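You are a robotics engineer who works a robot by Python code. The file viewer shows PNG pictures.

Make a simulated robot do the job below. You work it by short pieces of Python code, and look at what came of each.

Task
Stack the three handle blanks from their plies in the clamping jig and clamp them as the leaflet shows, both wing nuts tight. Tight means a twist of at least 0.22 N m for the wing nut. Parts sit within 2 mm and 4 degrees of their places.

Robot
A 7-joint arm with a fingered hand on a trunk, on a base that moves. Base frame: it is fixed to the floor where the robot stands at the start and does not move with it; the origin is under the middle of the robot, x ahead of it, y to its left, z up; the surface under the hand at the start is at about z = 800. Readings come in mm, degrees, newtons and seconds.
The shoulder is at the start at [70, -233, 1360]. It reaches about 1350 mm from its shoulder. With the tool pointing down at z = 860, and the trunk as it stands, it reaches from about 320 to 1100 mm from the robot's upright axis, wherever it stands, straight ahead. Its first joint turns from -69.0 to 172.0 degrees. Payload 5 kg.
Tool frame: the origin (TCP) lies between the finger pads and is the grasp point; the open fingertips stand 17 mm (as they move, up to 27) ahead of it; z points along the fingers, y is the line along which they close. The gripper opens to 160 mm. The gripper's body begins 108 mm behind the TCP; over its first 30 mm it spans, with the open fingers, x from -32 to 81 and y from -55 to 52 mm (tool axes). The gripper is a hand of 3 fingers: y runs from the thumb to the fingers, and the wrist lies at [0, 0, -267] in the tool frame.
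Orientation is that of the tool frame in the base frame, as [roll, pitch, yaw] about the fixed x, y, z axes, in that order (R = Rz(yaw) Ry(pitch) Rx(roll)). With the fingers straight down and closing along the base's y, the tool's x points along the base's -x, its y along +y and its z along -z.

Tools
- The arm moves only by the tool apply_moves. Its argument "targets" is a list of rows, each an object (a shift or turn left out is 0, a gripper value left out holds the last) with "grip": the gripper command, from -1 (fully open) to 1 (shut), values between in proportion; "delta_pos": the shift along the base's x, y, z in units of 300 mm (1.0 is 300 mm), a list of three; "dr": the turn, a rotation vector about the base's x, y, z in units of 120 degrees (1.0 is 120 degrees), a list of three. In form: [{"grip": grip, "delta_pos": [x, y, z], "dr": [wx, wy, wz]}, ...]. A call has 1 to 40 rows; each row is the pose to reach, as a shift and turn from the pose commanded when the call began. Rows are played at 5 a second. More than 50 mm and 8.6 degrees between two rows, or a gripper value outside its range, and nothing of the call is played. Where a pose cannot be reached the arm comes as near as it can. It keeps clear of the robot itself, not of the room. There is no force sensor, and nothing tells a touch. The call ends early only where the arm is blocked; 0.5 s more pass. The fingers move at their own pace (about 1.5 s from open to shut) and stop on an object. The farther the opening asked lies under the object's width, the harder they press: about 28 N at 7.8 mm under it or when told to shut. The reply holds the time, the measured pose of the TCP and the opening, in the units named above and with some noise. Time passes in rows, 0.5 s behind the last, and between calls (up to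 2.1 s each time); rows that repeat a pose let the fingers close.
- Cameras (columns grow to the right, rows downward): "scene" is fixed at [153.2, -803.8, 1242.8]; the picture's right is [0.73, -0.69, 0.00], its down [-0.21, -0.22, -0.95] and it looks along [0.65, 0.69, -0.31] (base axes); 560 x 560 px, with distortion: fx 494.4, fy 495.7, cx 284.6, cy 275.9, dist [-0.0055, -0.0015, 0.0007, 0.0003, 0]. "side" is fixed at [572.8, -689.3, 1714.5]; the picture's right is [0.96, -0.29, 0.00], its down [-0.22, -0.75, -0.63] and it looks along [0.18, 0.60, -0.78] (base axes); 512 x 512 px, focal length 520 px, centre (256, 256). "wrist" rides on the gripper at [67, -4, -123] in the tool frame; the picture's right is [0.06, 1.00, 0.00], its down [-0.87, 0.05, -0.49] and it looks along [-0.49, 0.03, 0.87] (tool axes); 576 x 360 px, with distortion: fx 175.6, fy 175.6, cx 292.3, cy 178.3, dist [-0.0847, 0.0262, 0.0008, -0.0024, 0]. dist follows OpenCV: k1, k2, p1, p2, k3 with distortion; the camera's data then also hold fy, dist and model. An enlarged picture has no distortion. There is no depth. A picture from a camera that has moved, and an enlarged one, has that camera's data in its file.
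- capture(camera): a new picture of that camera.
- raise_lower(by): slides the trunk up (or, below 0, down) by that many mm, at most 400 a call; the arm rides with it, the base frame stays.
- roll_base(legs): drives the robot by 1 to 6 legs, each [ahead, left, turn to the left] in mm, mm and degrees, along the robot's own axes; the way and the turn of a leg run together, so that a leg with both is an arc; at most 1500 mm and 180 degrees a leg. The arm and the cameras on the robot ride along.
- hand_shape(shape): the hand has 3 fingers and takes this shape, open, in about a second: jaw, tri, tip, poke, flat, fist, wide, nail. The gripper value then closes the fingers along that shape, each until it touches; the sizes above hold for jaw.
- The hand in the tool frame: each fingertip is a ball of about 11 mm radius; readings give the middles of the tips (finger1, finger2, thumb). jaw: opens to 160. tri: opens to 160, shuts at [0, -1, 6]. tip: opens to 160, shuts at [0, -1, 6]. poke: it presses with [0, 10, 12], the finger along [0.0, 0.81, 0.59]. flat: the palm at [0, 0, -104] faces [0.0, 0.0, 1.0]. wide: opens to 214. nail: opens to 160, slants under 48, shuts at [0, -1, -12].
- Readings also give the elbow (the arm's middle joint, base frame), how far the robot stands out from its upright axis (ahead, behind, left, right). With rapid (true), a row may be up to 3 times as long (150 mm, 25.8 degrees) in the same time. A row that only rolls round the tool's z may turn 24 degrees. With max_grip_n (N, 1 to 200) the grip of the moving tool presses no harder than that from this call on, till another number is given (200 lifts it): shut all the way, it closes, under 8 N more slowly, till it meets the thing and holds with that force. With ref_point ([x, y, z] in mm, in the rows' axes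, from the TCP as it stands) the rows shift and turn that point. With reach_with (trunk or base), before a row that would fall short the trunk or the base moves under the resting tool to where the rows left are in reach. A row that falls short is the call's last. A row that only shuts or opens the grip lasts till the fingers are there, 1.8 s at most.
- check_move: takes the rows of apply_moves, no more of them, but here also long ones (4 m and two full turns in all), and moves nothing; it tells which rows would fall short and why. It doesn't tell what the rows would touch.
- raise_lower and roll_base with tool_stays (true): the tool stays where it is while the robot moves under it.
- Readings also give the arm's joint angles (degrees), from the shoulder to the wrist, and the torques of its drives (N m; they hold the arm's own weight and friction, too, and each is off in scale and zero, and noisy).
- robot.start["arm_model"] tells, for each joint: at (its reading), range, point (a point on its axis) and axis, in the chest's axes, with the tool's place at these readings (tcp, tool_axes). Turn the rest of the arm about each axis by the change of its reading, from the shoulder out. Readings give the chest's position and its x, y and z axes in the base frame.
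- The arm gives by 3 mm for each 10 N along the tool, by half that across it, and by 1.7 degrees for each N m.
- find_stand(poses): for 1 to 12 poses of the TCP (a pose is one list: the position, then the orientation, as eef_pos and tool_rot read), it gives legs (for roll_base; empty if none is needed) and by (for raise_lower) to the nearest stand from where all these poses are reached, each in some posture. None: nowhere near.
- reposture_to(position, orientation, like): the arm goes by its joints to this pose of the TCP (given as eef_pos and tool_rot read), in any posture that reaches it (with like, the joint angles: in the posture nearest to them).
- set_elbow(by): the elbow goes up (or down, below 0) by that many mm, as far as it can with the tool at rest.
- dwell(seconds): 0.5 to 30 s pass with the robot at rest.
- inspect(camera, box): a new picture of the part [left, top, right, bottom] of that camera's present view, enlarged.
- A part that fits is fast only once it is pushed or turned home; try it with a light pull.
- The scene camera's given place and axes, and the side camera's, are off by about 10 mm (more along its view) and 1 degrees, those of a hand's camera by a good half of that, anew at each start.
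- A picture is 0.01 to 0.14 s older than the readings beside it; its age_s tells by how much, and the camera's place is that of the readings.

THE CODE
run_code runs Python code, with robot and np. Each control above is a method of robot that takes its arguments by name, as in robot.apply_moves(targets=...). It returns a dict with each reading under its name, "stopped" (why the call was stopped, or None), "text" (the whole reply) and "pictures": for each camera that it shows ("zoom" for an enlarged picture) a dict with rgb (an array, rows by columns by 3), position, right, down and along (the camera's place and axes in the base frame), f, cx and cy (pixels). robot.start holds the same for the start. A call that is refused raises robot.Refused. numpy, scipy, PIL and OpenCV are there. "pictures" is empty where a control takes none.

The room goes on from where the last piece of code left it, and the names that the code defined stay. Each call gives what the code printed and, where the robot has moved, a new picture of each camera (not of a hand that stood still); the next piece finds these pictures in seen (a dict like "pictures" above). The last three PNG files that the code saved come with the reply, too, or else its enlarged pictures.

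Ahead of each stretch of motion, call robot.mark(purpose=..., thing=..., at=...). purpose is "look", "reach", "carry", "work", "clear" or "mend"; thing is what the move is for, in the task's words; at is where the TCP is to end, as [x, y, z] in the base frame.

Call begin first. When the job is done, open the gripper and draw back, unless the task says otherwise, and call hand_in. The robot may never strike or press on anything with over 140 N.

Request:
begin()

```text
The code runs in /workdir/runs/start0.
time: 0.0
eef_pos: [689.2, 85.9, 1054.1]
tool_rot: [179.9, -0.1, -179.9]
width: 160.0
shape: jaw
fingertips: [[15.5, 90.0, 6.0], [-15.7, 90.8, 7.9], [0.7, -91.3, 5.0]]
joint angles: [113.3, 10.9, -113.4, 105.0, -66.2, 17.2, 93.1]
joint torques: [48.11, 2.28, 18.21, -5.94, -0.4, -0.41, 0.19]
elbow: [585.9, -305.0, 1568.8]
trunk travel left (down, up): [-750.0, 190.0]
robot x, y, heading: [2.0, 1.6, -0.0]
stands out: [738.0, 280.0, 280.0, 389.0]
chest position: [7.0, -2.7, 1359.4]
chest axes: [[1.0, 0.0, -0.0049], [0.0, 1.0, 0.0019], [0.0049, -0.0019, 1.0]]
at 0 s; pictures: scene, wrist, side
```

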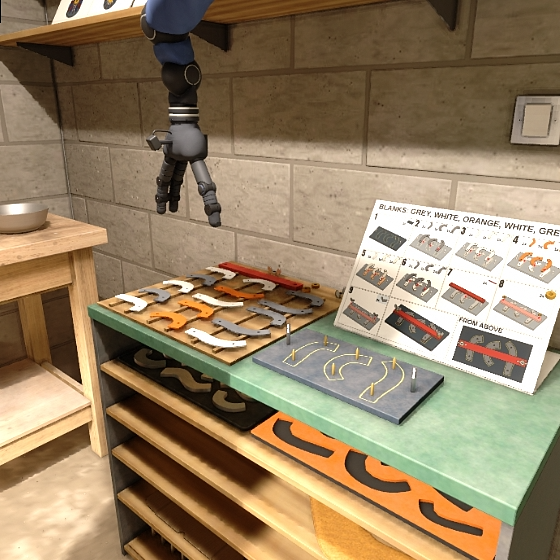

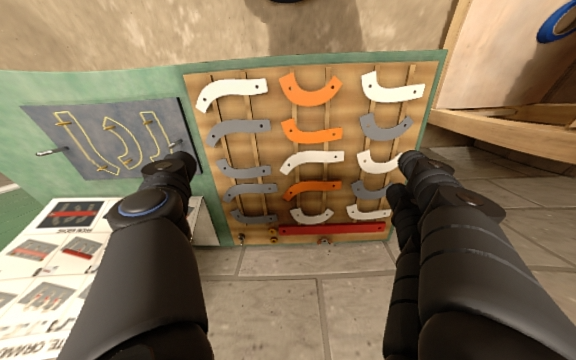

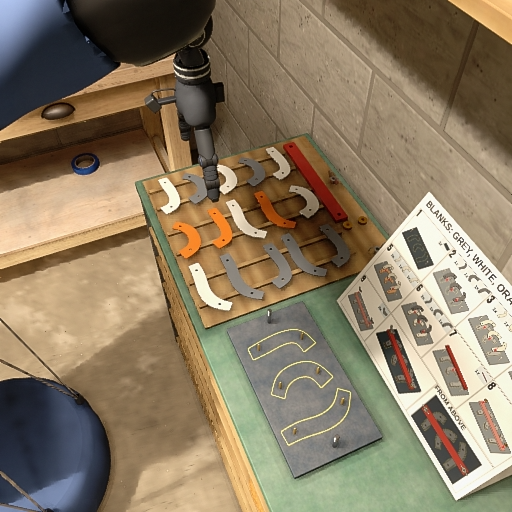

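```python
print(robot.start.keys())
for k,v in robot.start.items():
    if k not in('pictures','text'): print(k,v)
for k,v in robot.start['pictures'].items():
    print(k,{a:b for a,b in v.items() if a!='rgb'})
r=robot.inspect(camera='scene',box=[330,190,560,400])
print(r['text'])
print({a:(b if a!='rgb' else b.shape) for a,b in r['pictures']['zoom'].items()})
```

```text
dict_keys(['stopped', 'text', 'time', 'eef_pos', 'tool_rot', 'width', 'shape', 'fingertips', 'joint angles', 'joint torques', 'elbow', 'trunk travel left (down, up)', 'robot x, y, heading', 'stands out', 'chest position', 'chest axes', 'pictures', 'arm_model'])
stopped None
time 0.0
eef_pos [689.2, 85.9, 1054.1]
tool_rot [179.9, -0.1, -179.9]
width 160.0
shape jaw
fingertips [[15.5, 90.0, 6.0], [-15.7, 90.8, 7.9], [0.7, -91.3, 5.0]]
joint angles [113.3, 10.9, -113.4, 105.0, -66.2, 17.2, 93.1]
joint torques [48.11, 2.28, 18.21, -5.94, -0.4, -0.41, 0.19]
elbow [585.9, -305.0, 1568.8]
trunk travel left (down, up) [-750.0, 190.0]
robot x, y, heading [2.0, 1.6, -0.0]
stands out [738.0, 280.0, 280.0, 389.0]
chest position [7.0, -2.7, 1359.4]
chest axes [[1.0, 0.0, -0.0049], [0.0, 1.0, 0.0019], [0.0049, -0.0019, 1.0]]
arm_model {'at': [113.34, 10.9, -113.36, 105.05, -66.19, 17.18, 93.07], 'range': [[-66.0, 170.0], [-23.0, 147.0], [-147.0, 147.0], [2.0, 144.0], [-84.0, 84.0], [-115.0, 115.0], [-172.0, 172.0]], 'point': [[63.4, -142.7, 1.1], [63.4, -230.7, 1.3], [215.0, -262.4, 67.6], [580.6, -302.5, 211.3], [647.6, 89.2, 58.3], [676.2, 90.5, -31.5], [676.7, 90.3, -86.5]], 'axis': [[0.0, -1.0, 0.0019], [0.4006, -0.0017, -0.9163], [0.8997, -0.1883, 0.3937], [-0.299, 0.3911, 0.8704], [0.9514, 0.052, 0.3035], [-0.0536, 0.9986, -0.0032], [0.0087, -0.0027, -1.0]], 'slides': [False, False, False, False, False, False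, False], 'tcp': [678.6, 89.8, -298.2], 'tool_axes': [[-1.0, -0.0001, -0.0087], [-0.0001, 1.0, -0.0027], [0.0087, -0.0027, -1.0]]}
scene {'position': array([ 153.2, -803.8, 1242.8]), 'right': array([ 0.7264, -0.6873,  0.    ]), 'down': array([-0.2104, -0.2223, -0.952 ]), 'along': array([ 0.6543,  0.6915, -0.3061]), 'f': 494.4, 'cx': 284.6, 'cy': 275.9, 'fy': 495.7, 'dist': array([-0.0055, -0.0015,  0.0007,  0.0003,  0.    ]), 'model': 'radial', 'age_s': 0.032}
wrist {'position': array([ 621.4,   80.5, 1178.1]), 'right': array([-0.062 ,  0.9981,  0.0014]), 'down': array([0.8702, 0.0533, 0.4898]), 'along': array([ 0.4888,  0.0315, -0.8719]), 'f': 175.6, 'cx': 292.3, 'cy': 178.3, 'fy': 175.6, 'dist': array([-0.0847,  0.0262,  0.0008, -0.0024,  0.    ]), 'model': 'radial', 'age_s': 0.027}
side {'position': array([ 572.8, -689.3, 1714.5]), 'right': array([ 0.9578, -0.2875,  0.    ]), 'down': array([-0.2237, -0.7452, -0.6282]), 'along': array([ 0.1806,  0.6017, -0.778 ]), 'f': 520.1, 'cx': 256.0, 'cy': 256.0, 'age_s': 0.045}
2.43 times; it has an f, cx and cy of its own
{'position': array([ 153.2, -803.8, 1242.8]), 'right': array([ 0.7264, -0.6873,  0.    ]), 'down': array([-0.2104, -0.2223, -0.952 ]), 'along': array([ 0.6543,  0.6915, -0.3061]), 'f': 1200.7, 'cx': -110.3, 'cy': 233.9, 'age_s': 0.032, 'rgb': (560, 560, 3)}
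at 0 s; pictures: 002_zoom.png
```

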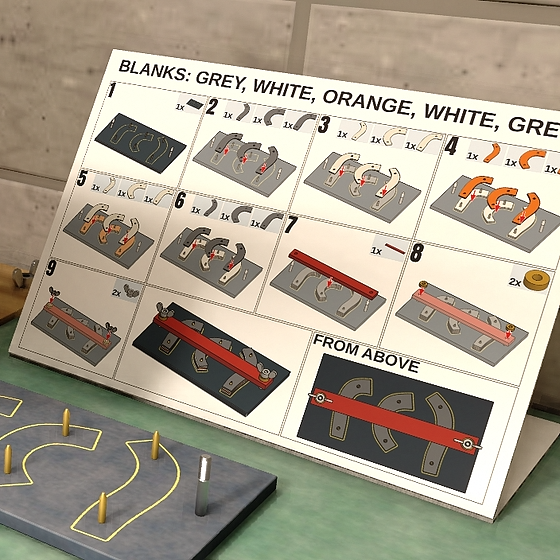

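```python
from PIL import Image
import cv2
def zoom(cam,box,name=None):
    r=robot.inspect(camera=cam,box=box)
    p=r['pictures']['zoom']
    if name: Image.fromarray(p['rgb']).save(name)
    return p
a=zoom('scene',[360,205,460,305],'a.png')
b=zoom('scene',[460,215,560,315],'b.png')
c=zoom('scene',[335,270,435,370],'c.png')
```

```text
at 0 s; pictures: a.png, b.png, c.png
```

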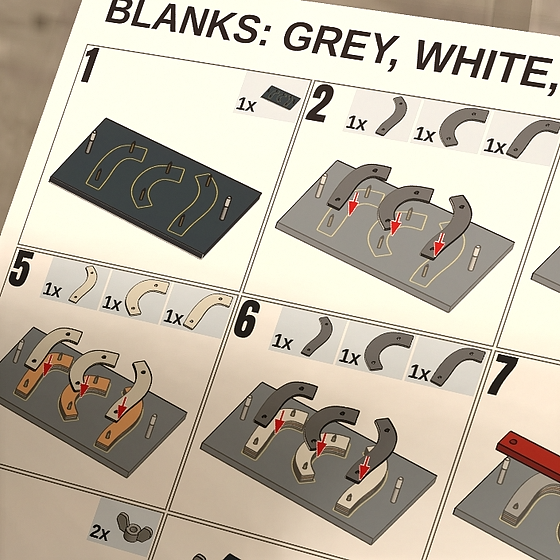

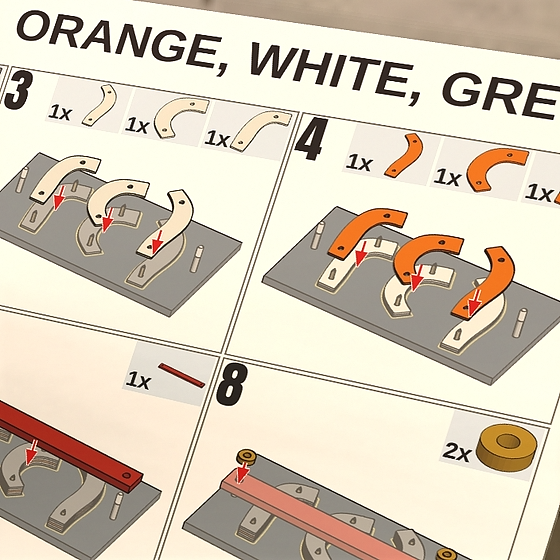

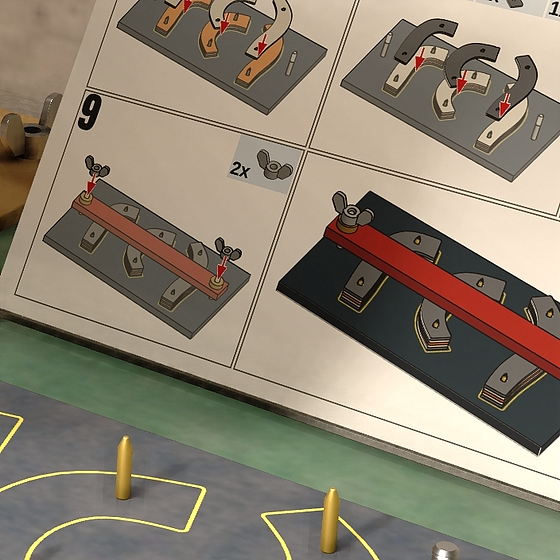

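```python
a=zoom('scene',[445,300,545,400],'a.png')
b=zoom('side',[130,130,390,340],'b.png')
c=zoom('side',[210,290,400,480],'c.png')
```

```text
at 0 s; pictures: a.png, b.png, c.png
```

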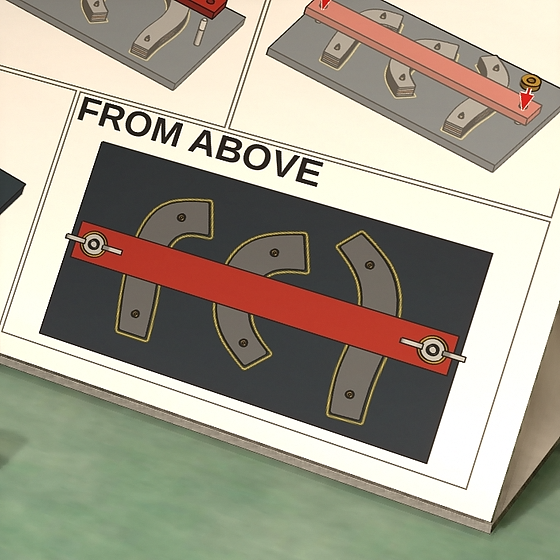

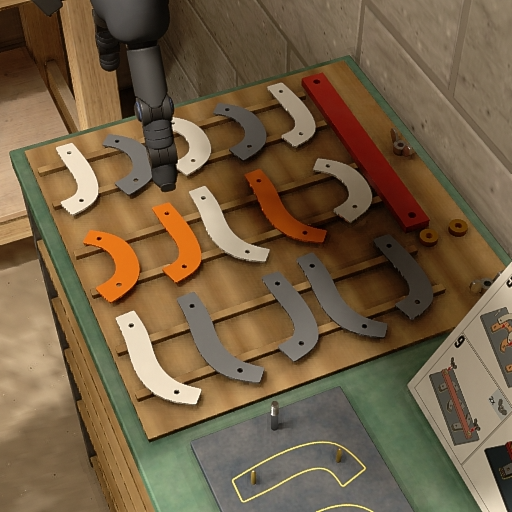

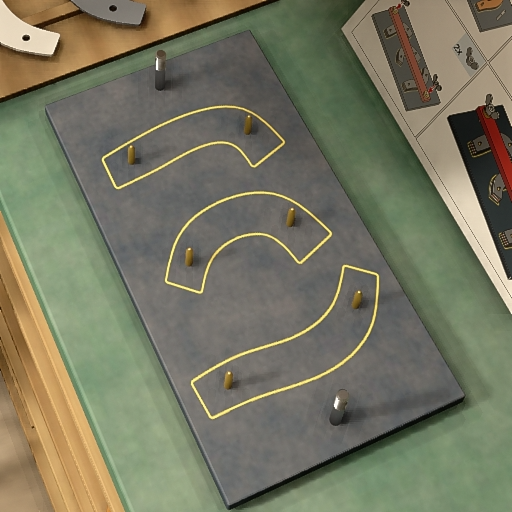

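```python
a=zoom('wrist',[170,40,450,260],'a.png')
print({k:v for k,v in a.items() if k!='rgb'},a['rgb'].shape)
b=zoom('scene',[90,240,350,380],'b.png')
c=zoom('scene',[240,305,450,435],'c.png')
```

```text
{'position': array([ 621.4,   80.5, 1178.1]), 'right': array([-0.062 ,  0.9981,  0.0014]), 'down': array([0.8702, 0.0533, 0.4898]), 'along': array([ 0.4888,  0.0315, -0.8719]), 'f': 265.4, 'cx': 256.8, 'cy': 226.2, 'age_s': 0.027} (358, 576, 3)
at 0 s; pictures: a.png, b.png, c.png
```

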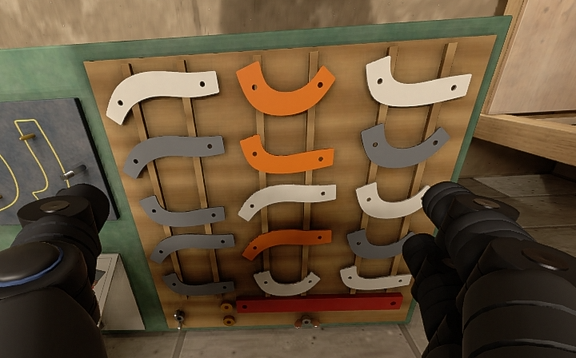

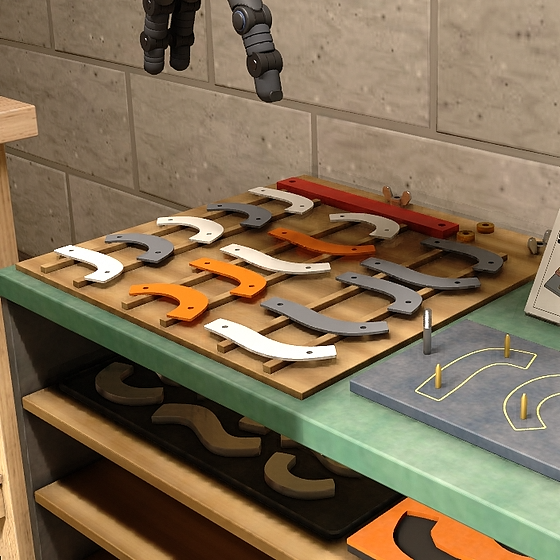

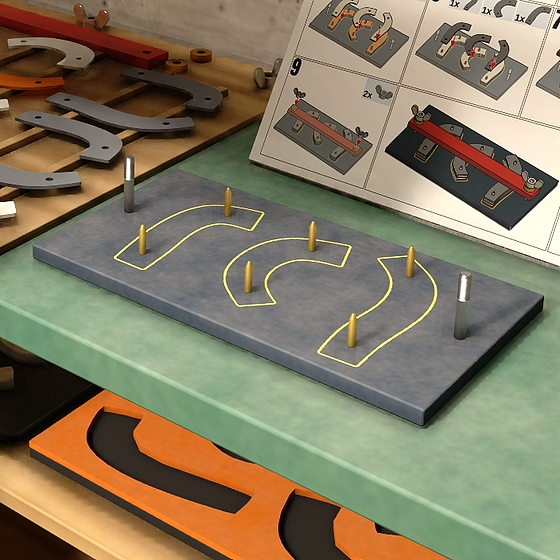

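```python
import time, pickle, os
from scipy.spatial.transform import Rotation as Rot
def tiles(cam,box,tw,th,ov=0.15):
    l,t,r,b=box
    nx=max(1,int(np.ceil((r-l-tw)/(tw*(1-ov))))+1); ny=max(1,int(np.ceil((b-t-th)/(th*(1-ov))))+1)
    out=[]
    for y in np.linspace(t,b-th,ny):
        for x in np.linspace(l,r-tw,nx):
            x0=int(round(x));y0=int(round(y))
            out.append(robot.inspect(camera=cam,box=[x0,y0,x0+tw,y0+th])['pictures']['zoom'])
    return out
def mosaic(ts,F):
    # one pinhole picture
    xs=[];ys=[]
    for p in ts:
        h,w=p['rgb'].shape[:2]
        xs+= [(0-p['cx'])/p['f'],(w-1-p['cx'])/p['f']]; ys+=[(0-p['cy'])/p['f'],(h-1-p['cy'])/p['f']]
    cx=-min(xs)*F; cy=-min(ys)*F
    W=int((max(xs)-min(xs))*F); H=int((max(ys)-min(ys))*F)
    acc=np.zeros((H,W,3),np.float32); ws=np.zeros((H,W),np.float32)
    for p in ts:
        h,w=p['rgb'].shape[:2]
        s=F/p['f']; M=np.array([[s,0,cx-s*p['cx']],[0,s,cy-s*p['cy']]])
        wx=np.minimum(np.arange(w),np.arange(w)[::-1])+.01; wy=np.minimum(np.arange(h),np.arange(h)[::-1])+.01
        wt=np.minimum(np.minimum.outer(wy,wx),30).astype(np.float32)
        im=cv2.warpAffine(p['rgb'].astype(np.float32),M,(W,H),flags=cv2.INTER_LINEAR,borderMode=cv2.BORDER_REPLICATE)
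        w2=cv2.warpAffine(wt,M,(W,H),flags=cv2.INTER_LINEAR)
        acc+=im*w2[...,None]; ws+=w2
    im=(acc/np.maximum(ws,1e-6)[...,None]).clip(0,255).astype(np.uint8)
    q={k:ts[0][k] for k in('position','right','down','along')}
    q.update(rgb=im,f=F,cx=cx,cy=cy)
    return q
t0=time.time()
ts_side=tiles('side',[130,130,410,485],85,85)
print(len(ts_side),time.time()-t0, ts_side[0]['f'],ts_side[0]['rgb'].shape)
M_side=mosaic(ts_side,520.1*6)
Image.fromarray(M_side['rgb']).save('m_side0.png'); print(M_side['rgb'].shape)
```

```text
20 12.050726413726807 3132.7 (512, 512, 3)
(2129, 1679, 3)
at 0 s; pictures: none, as the robot has not moved
```

```python
ts_scene=tiles('scene',[85,250,455,432],93,93)
M_scene=mosaic(ts_scene,494.4*6)
Image.fromarray(M_scene['rgb']).save('m_scene0.png'); print(M_scene['rgb'].shape)
ts_w=tiles('wrist',[10,45,455,255],96,60)
print([round(p['f']) for p in ts_w])
M_w0=mosaic(ts_w,175.6*5)
Image.fromarray(M_w0['rgb']).save('m_w0.png'); print(M_w0['rgb'].shape)
pickle.dump(dict(side=M_side,scene=M_scene,w0=M_w0),open('m0.pkl','wb'))
print(os.getcwd())
```

```text
(1091, 2221, 3)
[938, 951, 927, 951, 928, 915, 971, 956, 971, 1006, 988, 938, 985, 955, 990, 1034, 1021, 948, 972, 955, 981, 1015, 999, 942]
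(1135, 2370, 3)
/workdir/runs/start0
at 0 s; pictures: none, as the robot has not moved
```

View /workdir/runs/start0/m_side0.png

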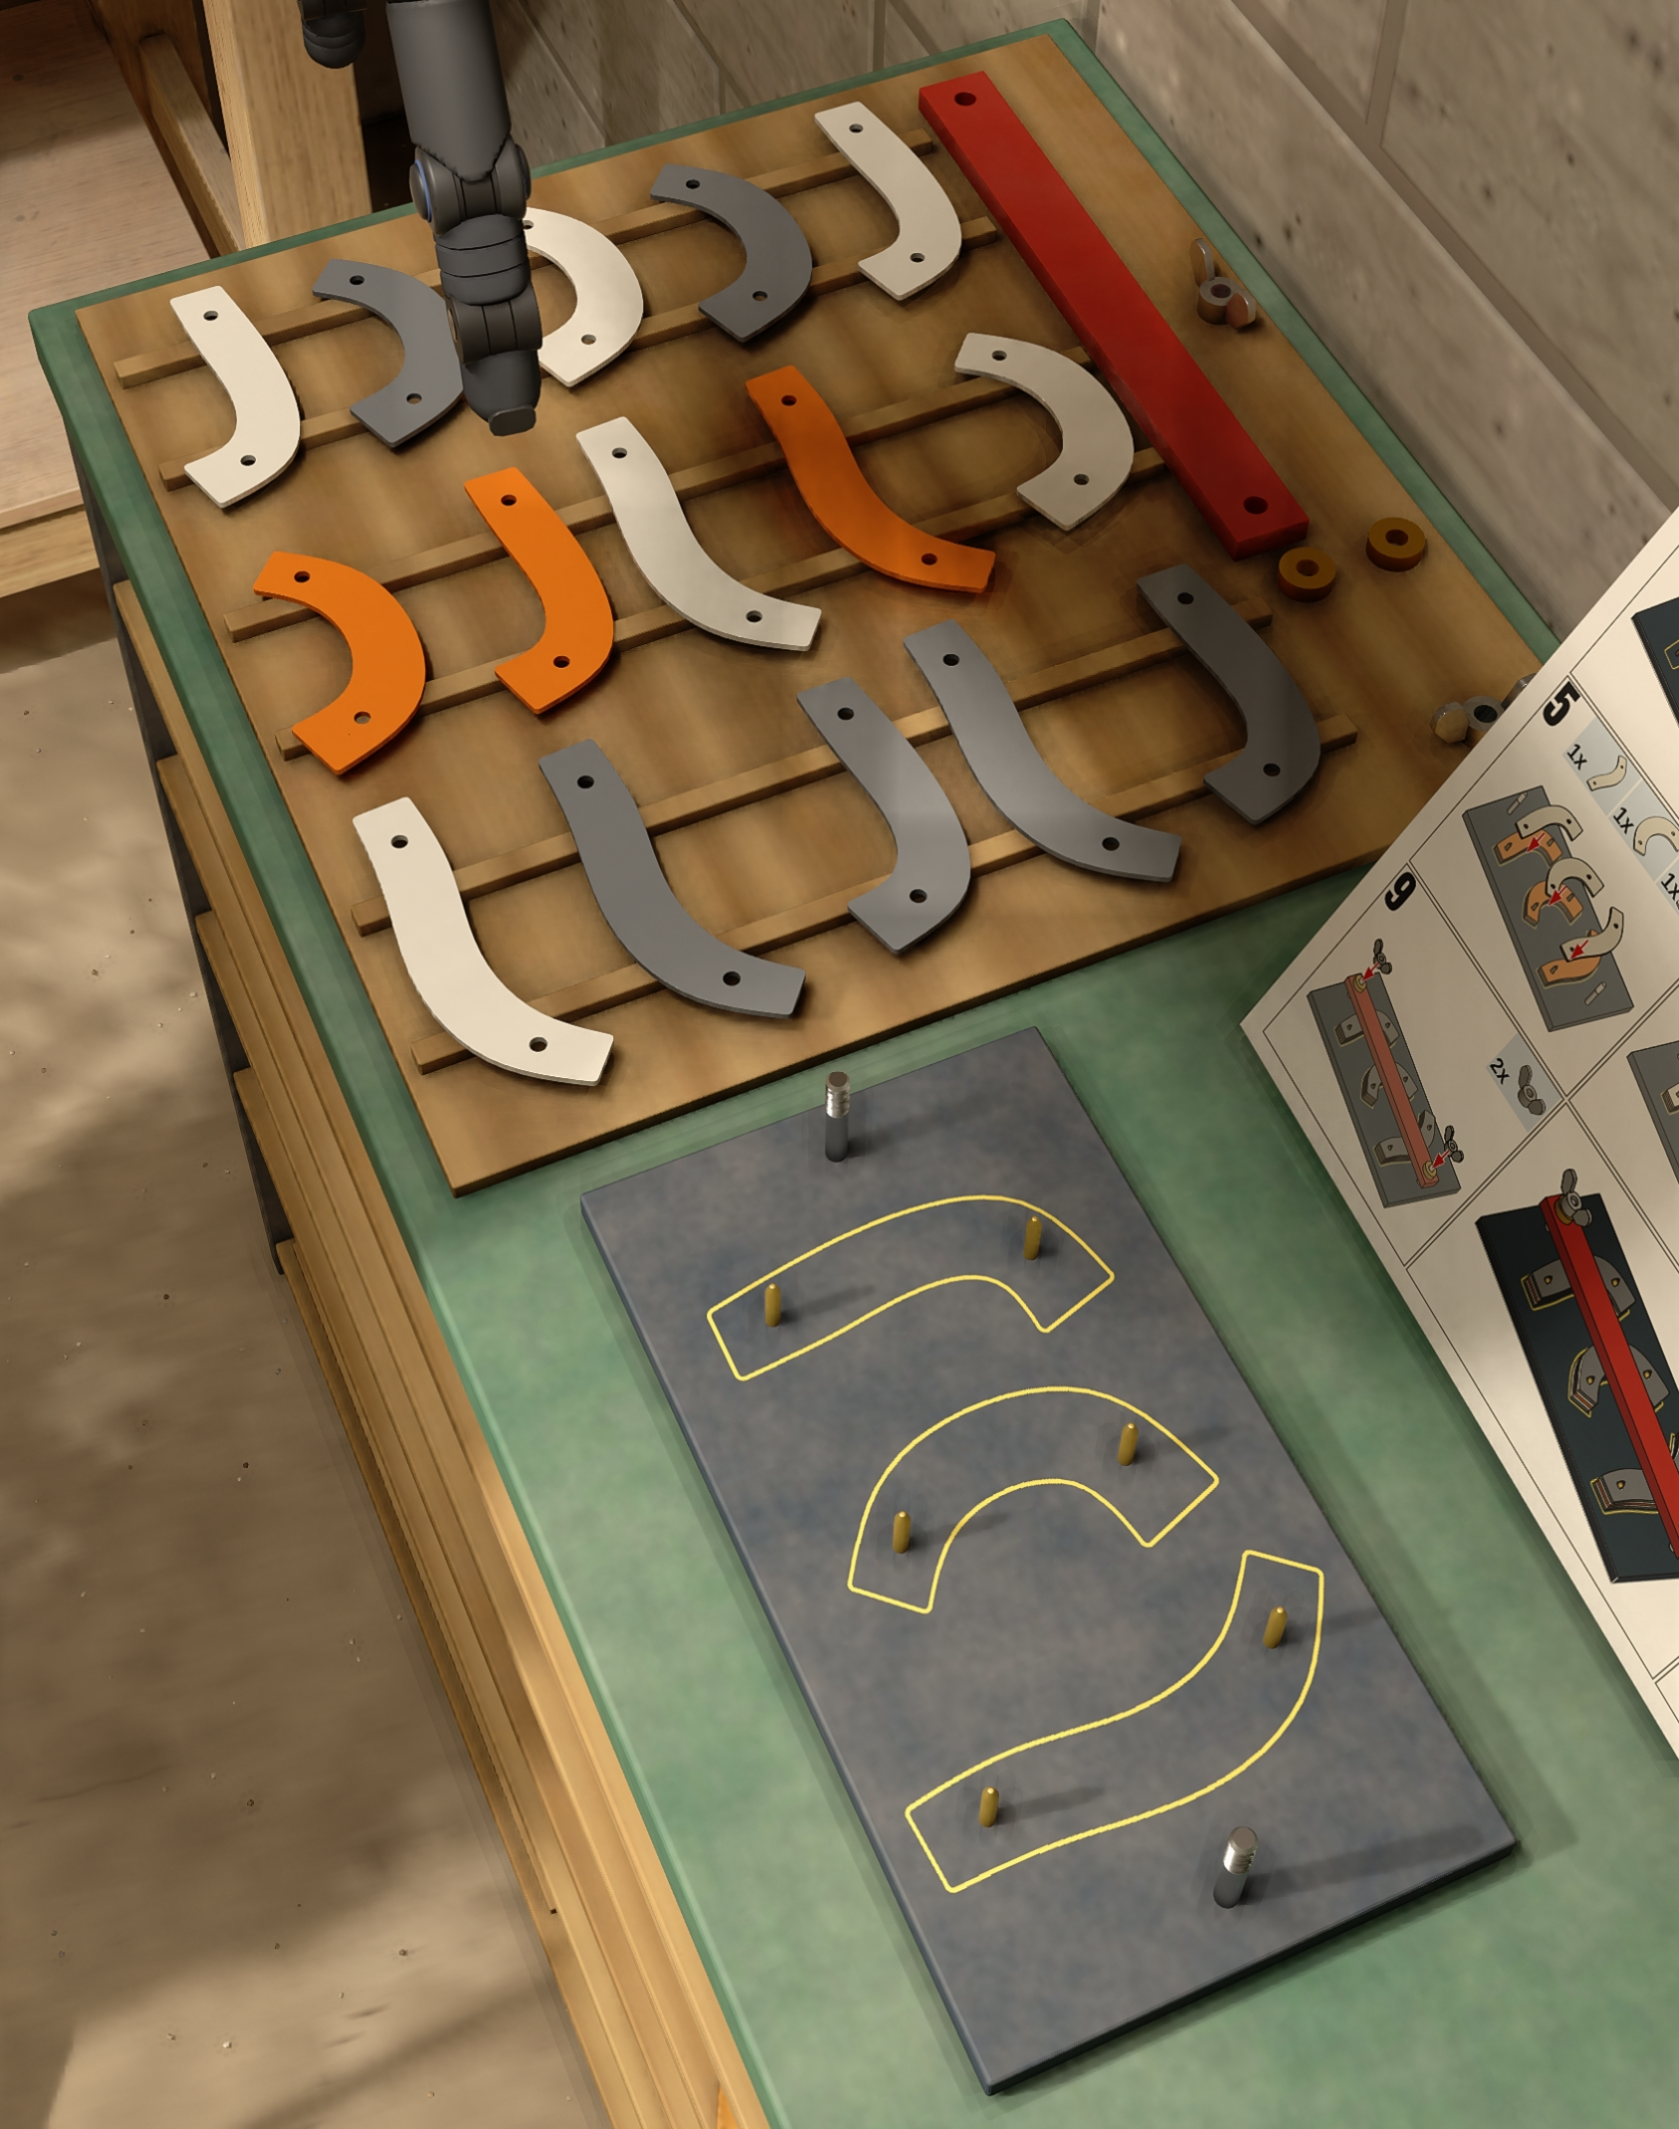

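View /workdir/runs/start0/m_scene0.png

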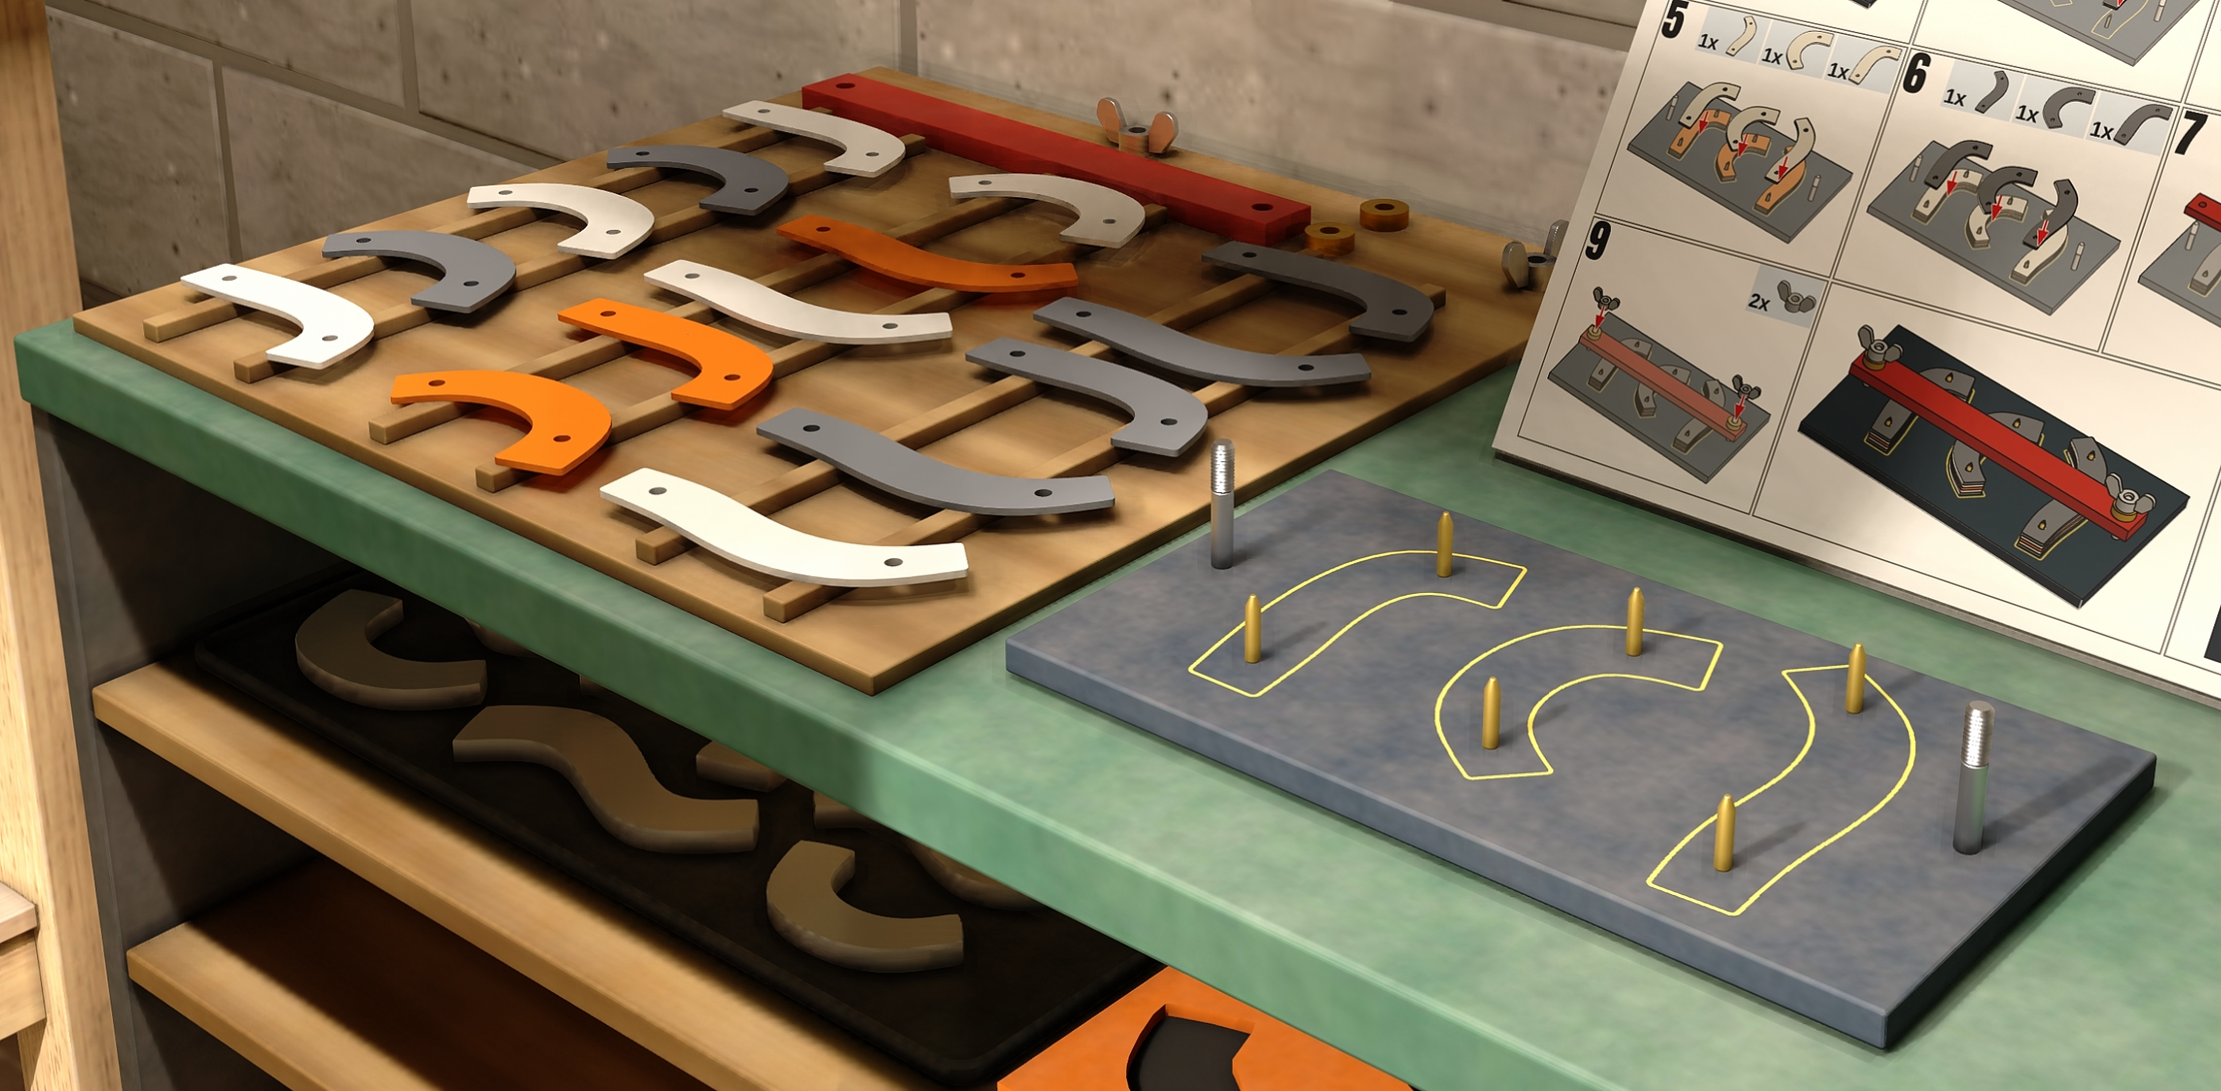

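View /workdir/runs/start0/m_w0.png

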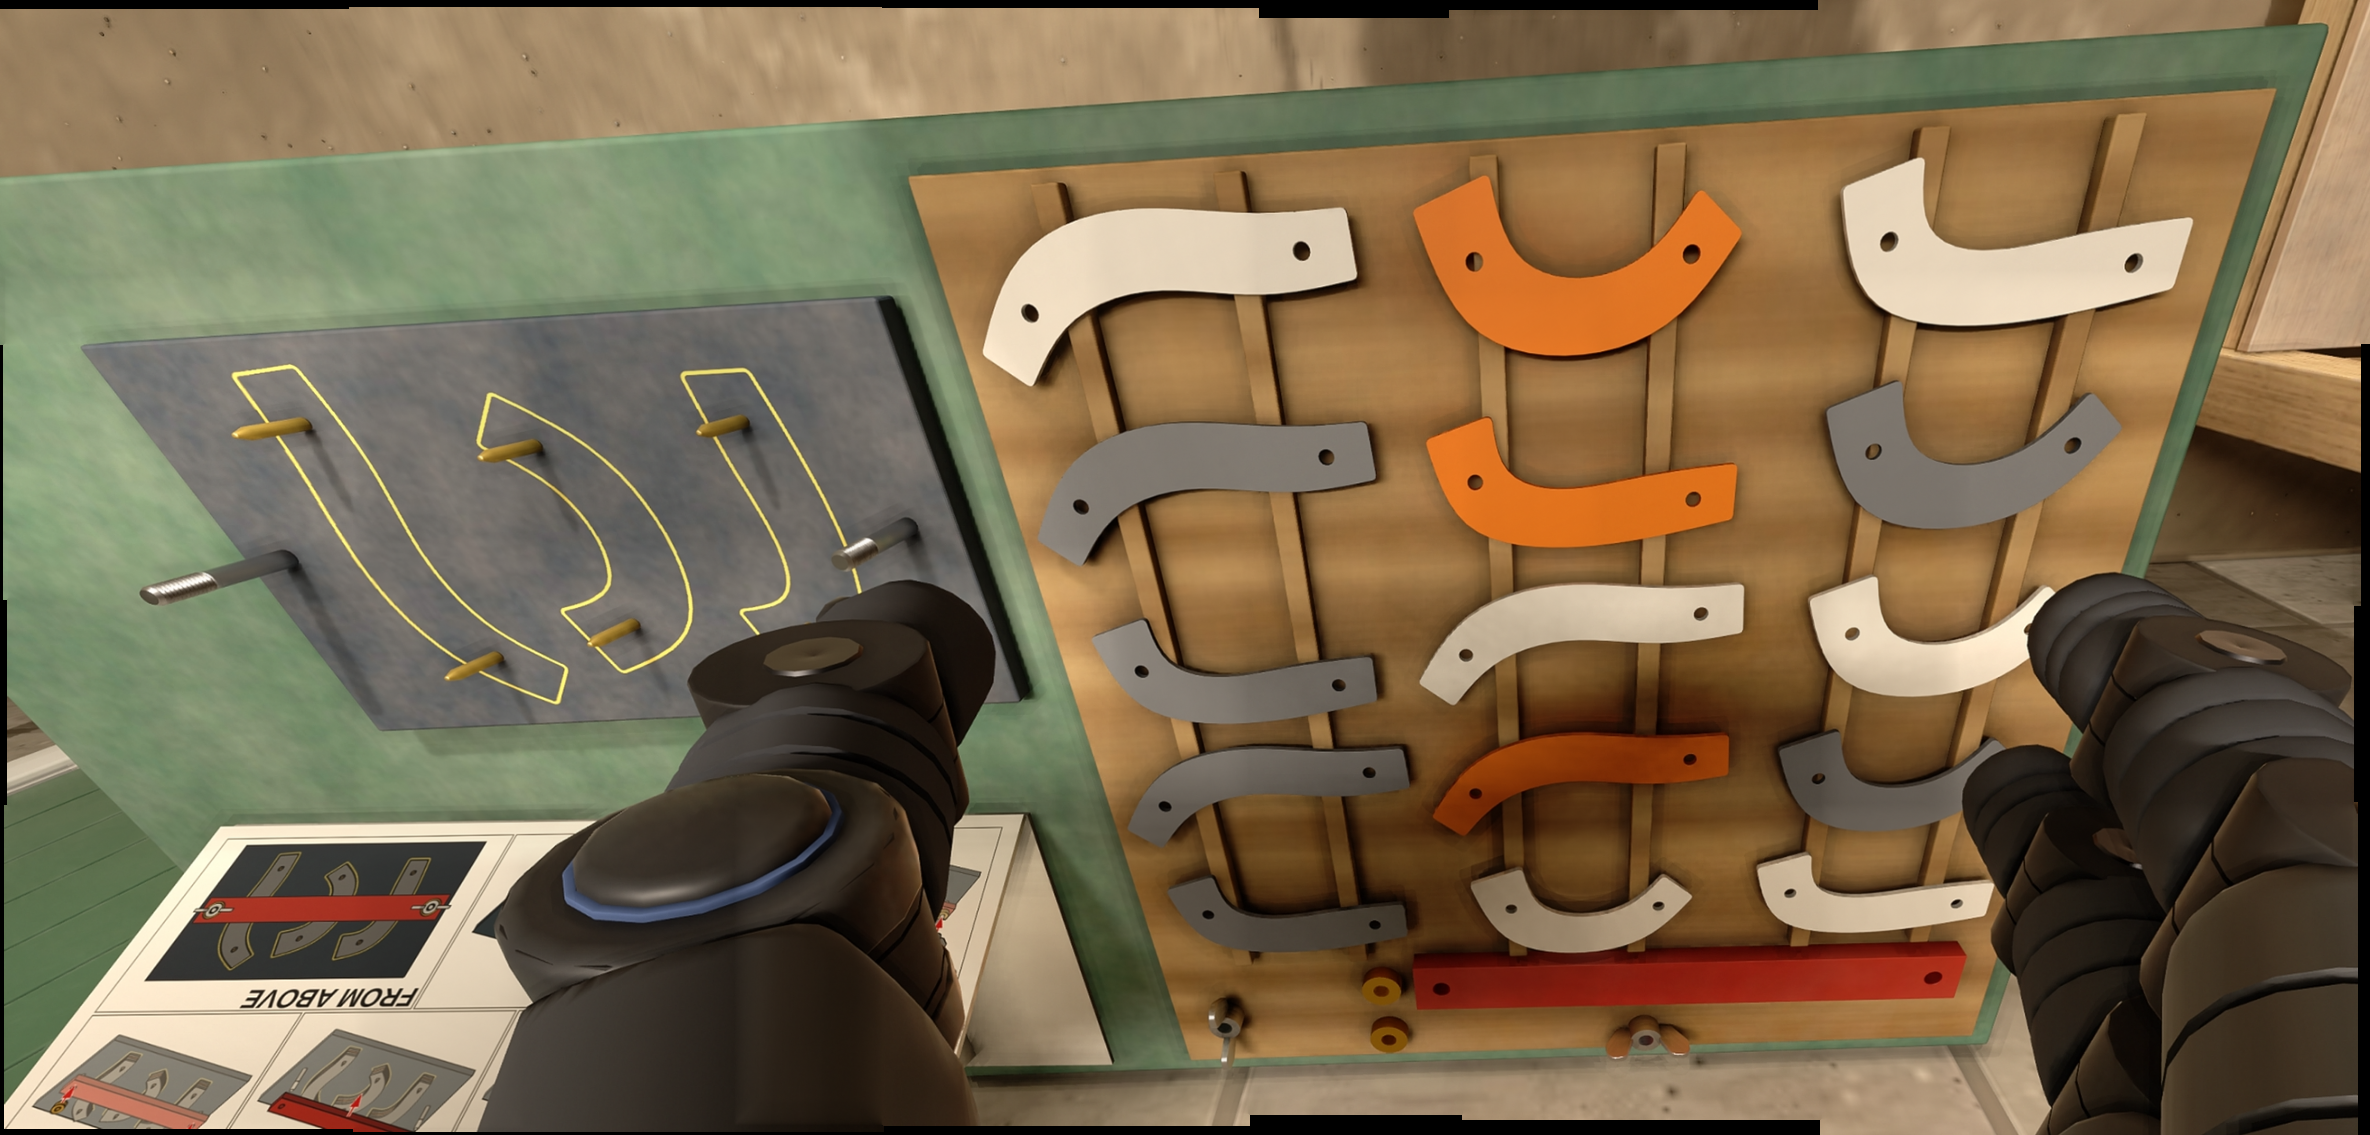

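```python
side_pts=dict(a1p=(399,842),a1n=(538,1044),a2p=(585,782),a2n=(731,978),a3p=(845,714),a3n=(918,896),a4p=(951,660),a4n=(1110,844),a5p=(1185,598),a5n=(1271,770),
b1p=(302,577),b1n=(362,717),b2p=(508,500),b2n=(561,662),b3p=(619,453),b3n=(753,617),b4p=(789,400),b4n=(929,559),b5p=(999,355),b5n=(1081,479),
c1p=(210,316),c1n=(248,460),c2p=(357,280),c2n=(414,399),c3n=(588,339),c4p=(692,184),c4n=(759,296),c5p=(855,128),c5n=(917,258),barp=(965,99),barn=(1255,505),w1=(1307,568),w2=(1396,537))
scene_pts=dict(a1p=(657,491),a1n=(893,562),a2p=(811,428),a2n=(1043,493),a3p=(1017,353),a3n=(1168,422),a4p=(1083,314),a4n=(1305,367),a5p=(1249,255),a5n=(1398,312),
b1p=(436,383),b1n=(562,438),b2p=(608,314),b2n=(731,377),b3p=(692,276),b3n=(890,326),b4p=(823,229),b4n=(1018,275),b5p=(986,182),b5n=(1109,221),
c1p=(229,278),c1n=(329,338),c2p=(362,240),c2n=(471,283),c3p=(505,192),c3n=(613,232),c4p=(642,153),c4n=(751,190),c5p=(764,111),c5n=(871,154),barp=(845,86),barn=(1262,207),w1=(1330,231),w2=(1384,207))
w0_pts=dict(a1p=(1301,251),a1n=(1030,313),a2p=(1326,457),a2n=(1081,507),a3p=(1338,685),a3n=(1141,671),a4p=(1369,772),a4n=(1164,806),a5p=(1374,924),a5n=(1208,914),
b1p=(1691,254),b1n=(1474,261),b2p=(1693,499),b2n=(1475,482),b3p=(1700,613),b3n=(1466,655),b4p=(1689,759),b4n=(1475,793),b5p=(1658,905),b5n=(1511,908),
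c1p=(2133,263),c1n=(1888,241),c2p=(2072,445),c2n=(1873,451),c3n=(1852,633),c4n=(1818,778),c5p=(1956,903),c5n=(1789,893),barp=(1933,977),barn=(1441,989),w1=(1381,991),w2=(1388,1039))
from scipy.ndimage import map_coordinates, gaussian_filter
def refine_hole(im,uv,R=16):
    # rays from outside in; edge where colour leaves the ply's colour
    u,v=uv
    x0=int(u)-2*R;y0=int(v)-2*R
    sub=cv2.getRectSubPix(im,(4*R+1,4*R+1),(x0+2*R,y0+2*R)).astype(np.float32)
    c=np.array([u-x0,v-y0],float)
    g=[gaussian_filter(sub[...,k],0.7) for k in range(3)]
    for it in range(3):
        pts=[]
        rs=np.arange(1,R,0.25)
        for th in np.linspace(0,2*np.pi,48,endpoint=False):
            d=np.array([np.cos(th),np.sin(th)])
            P=c+rs[:,None]*d
            prof=np.stack([map_coordinates(k,[P[:,1],P[:,0]],order=1) for k in g],1)
            gr=np.linalg.norm(np.gradient(prof,axis=0),axis=1)
            gr=gr*(np.gradient(prof.sum(1))>0)
            i=np.argmax(gr); lo=max(0,i-4); hi=min(len(rs),i+5)
            pts.append(c+d*np.sum(rs[lo:hi]*gr[lo:hi])/max(1e-6,np.sum(gr[lo:hi])))
        pts=np.array(pts,np.float32); keep=np.ones(len(pts),bool)
        for k in range(4):
            (ex,ey),(A,B),an=cv2.fitEllipse(pts[keep])
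            Rm=Rot.from_euler('z',an,degrees=True).as_matrix()[:2,:2]
            q=(pts-[ex,ey])@Rm; e=np.abs(np.hypot(q[:,0]/A*2,q[:,1]/B*2)-1)
            keep=e<=max(0.05,np.percentile(e,75))
        c=np.array([ex,ey])
    return c+[x0,y0],(A,B),float(np.median(e))
obs0={}
for nm,M,P in(('side',M_side,side_pts),('scene',M_scene,scene_pts),('w0',M_w0,w0_pts)):
    o={}
    for k,uv in P.items():
        c,ab,e=refine_hole(M['rgb'],uv,R=15)
        if np.linalg.norm(c-uv)>2 or e>0.05: print(nm,k,np.round(c-uv,1),np.round(ab,1),round(e,3)); c=np.array(uv,float)-0.2
        o[k]=c
    obs0[nm]=o
    print(nm,np.mean([o[k]-P[k] for k in P],0))
for i in range(4):
    r=robot.capture(camera='wrist'); print({k:v for k,v in r.items() if k not in('pictures','text')}, r['pictures']['wrist']['position'])
```

```text
side [ 0.05197357 -0.35723495]
scene b3p [-0.3 -0.3] [ 5.3 14.4] 0.054
scene b5p [-1.6  0.4] [ 4.3 12.4] 0.053
scene c4p [0.2 0.3] [ 4.1 13.2] 0.061
scene barp [ 1.5 -5.4] [14.8 25.7] 0.033
scene w2 [ 1.1 -3. ] [11.5 23.3] 0.034
scene [ 0.02623822 -0.24703643]
w0 [0.10275078 0.12132478]
{'stopped': None, 'taken': ''} [ 621.4   80.5 1178.1]
{'stopped': None, 'taken': ''} [ 621.4   80.5 1178.1]
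{'stopped': None, 'taken': ''} [ 621.4   80.5 1178.1]
{'stopped': None, 'taken': ''} [ 621.4   80.5 1178.1]
at 0 s; pictures: none, as the robot has not moved
```

```python
from scipy.optimize import least_squares
obs0['side'].update({k:np.array(v,float) for k,v in dict(J1=(773.5,1286),J2=(1035,1218),C1=(903,1514),C2=(1131,1425),S1=(990,1789),S2=(1280,1609),sL=(838,1079),sR=(1243,1838),n1=(1220,291),n2=(1485,714),
 oJ1=(709,1314),oJ2=(741,1379),oJ3=(1045,1331),oC1=(850,1587),oC2=(928,1611),oC3=(1147,1545),oC4=(1218,1480),oS1=(907,1812),oS2=(951,1890),oS3=(1247,1552)).items()})
obs0['scene'].update({k:np.array(v,float) for k,v in dict(J1=(1254,596),J2=(1446,513),C1=(1493,678),C2=(1637,588),S1=(1727,795),S2=(1859,645),sL=(1223,442),sR=(1979,706),n1=(1138,130),n2=(1539,260),
 oJ1=(1190,670),oJ2=(1254,696),oJ3=(1498,607),oC1=(1468,778),oC2=(1552,771),oC3=(1702,689),oC4=(1721,644),oS1=(1648,882),oS2=(1735,914),oS3=(1784,672)).items()})
obs0['w0'].update({k:np.array(v,float) for k,v in dict(J1=(699,432),C1=(479,458),C2=(590,643),S1=(234,435),S2=(447,677),sL=(841,560),sR=(151,596),n1=(1646,1040),n2=(1225,1027),
 oJ1=(747,370),oJ2=(683,375),oJ3=(741,612),oC1=(490,394),oC3=(562,610),oC4=(624,671),oS1=(293,366),oS2=(234,375),oS3=(567,669)).items()})
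def camR(p):
    R=np.stack([p['right'],p['down'],p['along']],1).astype(float)
    U,_,Vt=np.linalg.svd(R); return U@Vt
def corr(p,d):
    # d: 3 shift (camera axes, mm), 3 turn (camera axes, rad)
    R=camR(p); return p['position']+R@d[:3], R@Rot.from_rotvec(d[3:6]).as_matrix()
def projc(p,C,R,X):
    q=(np.atleast_2d(X)-C)@R
    return np.stack([p['cx']+p['f']*q[:,0]/q[:,2],p['cy']+p['f']*q[:,1]/q[:,2]],1)
def rayc(p,C,R,uv):
    d=R@np.array([(uv[0]-p['cx'])/p['f'],(uv[1]-p['cy'])/p['f'],1]); return d/np.linalg.norm(d)
def tri(rays):
    A=np.zeros((3,3));b=np.zeros(3)
    for C,d in rays:
        Pm=np.eye(3)-np.outer(d,d);A+=Pm;b+=Pm@C
    return np.linalg.solve(A,b)
cams=dict(side=M_side,scene=M_scene,w0=M_w0)
names=sorted(set(k for o in obs0.values() for k in o))
names=[k for k in names if sum(k in o for o in obs0.values())>=2]
X0=np.array([tri([(cams[c]['position'],rayc(cams[c],cams[c]['position'],camR(cams[c]),obs0[c][k])) for c in cams if k in obs0[c]]) for k in names])
isply=np.array([k[0] in 'abc' and k[1].isdigit() for k in names]); iso=np.array([k[0]=='o' for k in names])
def res(x):
    r=[];X=x[20:].reshape(-1,3)
    for i,c in enumerate(cams):
        d=x[6*i:6*i+6];C,R=corr(cams[c],d)
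        idx=[j for j,k in enumerate(names) if k in obs0[c]]
        e=projc(cams[c],C,R,X[idx])-np.array([obs0[c][names[j]] for j in idx])
        r.append((e/np.where(isply[idx],0.4,1.2)[:,None]).ravel())
        s=0.55 if c=='w0' else 1
        r.append(d[:3]/(np.array([6,6,10])*s)); r.append(d[3:]/np.radians(0.6*s))
    r.append((X[isply,2]-x[18])/0.1); r.append((X[iso,2]-x[19])/0.1)
    return np.concatenate(r)
sol=least_squares(res,np.r_[np.zeros(18),815,812,X0.ravel()],loss='soft_l1',x_scale='jac')
x=sol.x; print(np.sqrt(np.mean(sol.fun**2)))
for i,c in enumerate(cams): print(c,x[6*i:6*i+3].round(1),np.degrees(x[6*i+3:6*i+6]).round(2))
print(x[18:20])
W=dict(zip(names,x[20:].reshape(-1,3)))
for k in names: print(k,W[k].round(1))
for k in [a+b for a in 'abc' for b in '12345']:
    if k+'p' in W: print(k,np.linalg.norm(W[k+'p']-W[k+'n']).round(2))
for a,b in(('J1','J2'),('C1','C2'),('S1','S2'),('sL','sR'),('barp','barn')): print(a,np.linalg.norm((W[a]-W[b])[:2]).round(2))
DC=dict(side=x[0:6].copy(),scene=x[6:12].copy(),wrist=x[12:18].copy())
```

```text
0.4297702966303107
side [1.2 0.5 3.5] [ 0.24 -0.41  0.08]
scene [-14.1 -11.5 -23.7] [-0.96 -0.19 -0.3 ]
w0 [-0.9  0.3 12.4] [-0.35 -0.24 -0.45]
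[813.27392943 808.38054326]
C1 [ 731.1 -296.4  830.9]
C2 [ 808.1 -288.4  830.7]
J1 [ 716.  -209.7  830.5]
J2 [ 804.6 -210.3  830.6]
S1 [ 728.5 -384.3  831.1]
S2 [ 829.  -357.5  830.5]
a1n [668.2 -86.3 813.3]
a1p [641.3  14.2 813.3]
a2n [739.9 -79.  813.3]
a2p [713.   21.6 813.3]
a3n [814.  -63.6 813.3]
a3p [814.7  25.  813.3]
a4n [888.1 -61.4 813.3]
a4p [861.1  39.  813.3]
a5n [957.2 -46.3 813.3]
a5p [958.   42.4 813.3]
b1n [640.5  75.8 813.3]
b1p [632.9 152.8 813.3]
b2n [719.   81.  813.3]
b2p [719.8 169.6 813.3]
b3n [795.7  81.8 813.3]
b3p [768.8 182.2 813.3]
b4n [869.7  90.8 813.3]
b4p [842.9 191.1 813.3]
b5n [941.7 114.2 813.3]
b5p [934.2 191.2 813.3]
barn [1002.4   80.   814.2]
barp [973.9 350.9 814.1]
c1n [624.5 221.6 813.3]
c1p [625.3 310.3 813.3]
c2n [696.2 236.9 813.3]
c2p [688.6 313.9 813.3]
c3n [773.6 250.  813.3]
c4n [849.4 254.6 813.3]
c4p [841.8 331.9 813.3]
c5n [920.5 258.2 813.3]
c5p [921.3 346.8 813.3]
n1 [1036.4  201.   813.1]
n2 [1044.5  -44.4  812.7]
oC1 [ 712.  -304.6  808.4]
oC2 [ 732.7 -318.9  808.4]
oC3 [ 804.3 -318.1  808.4]
oC4 [ 833.4 -303.8  808.4]
oJ1 [ 696.5 -201.4  808.4]
oJ2 [ 700.  -226.9  808.4]
oJ3 [ 799.4 -238.9  808.4]
oS1 [ 706.8 -375.8  808.4]
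oS2 [ 712.  -401.2  808.4]
oS3 [ 833.1 -328.7  808.4]
sL [ 754.7 -154.6  853. ]
sR [ 787.1 -424.7  853. ]
w1 [1010.7   46.   810.3]
w2 [1050.8   50.9  810.2]
a1 104.01
a2 104.05
a3 88.62
a4 103.98
a5 88.64
b1 77.38
b2 88.59
b3 103.91
b4 103.91
b5 77.38
c1 88.69
c2 77.4
c4 77.63
c5 88.61
J1 88.58
C1 77.42
S1 103.95
sL 272.12
barp 272.41
at 0 s; pictures: none, as the robot has not moved
```

```python
def ortho(p,C,R,z,xr,yr,s=3):
    # picture: up=+x, left=+y
    xs=np.arange(xr[1],xr[0],-1/s); ys=np.arange(yr[1],yr[0],-1/s)
    Y,X=np.meshgrid(ys,xs); P=np.stack([X.ravel(),Y.ravel(),np.full(X.size,z)],1)
    uv=projc(p,C,R,P).reshape(X.shape+(2,)).astype(np.float32)
    return cv2.remap(p['rgb'],uv[...,0],uv[...,1],cv2.INTER_LINEAR)
def grid(im,xr,yr,s,step=50):
    im=im.copy()
    for x in np.arange(np.ceil(xr[0]/step)*step,xr[1],step):
        v=int((xr[1]-x)*s); cv2.line(im,(0,v),(12,v),(0,255,255),1); cv2.putText(im,str(int(x)),(14,v+4),0,0.4,(0,255,255),1)
    for y in np.arange(np.ceil(yr[0]/step)*step,yr[1],step):
        u=int((yr[1]-y)*s); cv2.line(im,(u,0),(u,12),(0,255,255),1); cv2.putText(im,str(int(y)),(u-12,24),0,0.4,(0,255,255),1)
    return im
C,R=corr(M_side,DC['side'])
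xr=(570,1110);yr=(-470,400)
Image.fromarray(grid(ortho(M_side,C,R,813.3,xr,yr,2),xr,yr,2)).save('o.png')
a=zoom('scene',[148,170,228,240],'a.png')
b=zoom('side',[170,130,240,210],'b.png')
```

```text
at 0 s; pictures: o.png, a.png, b.png
```

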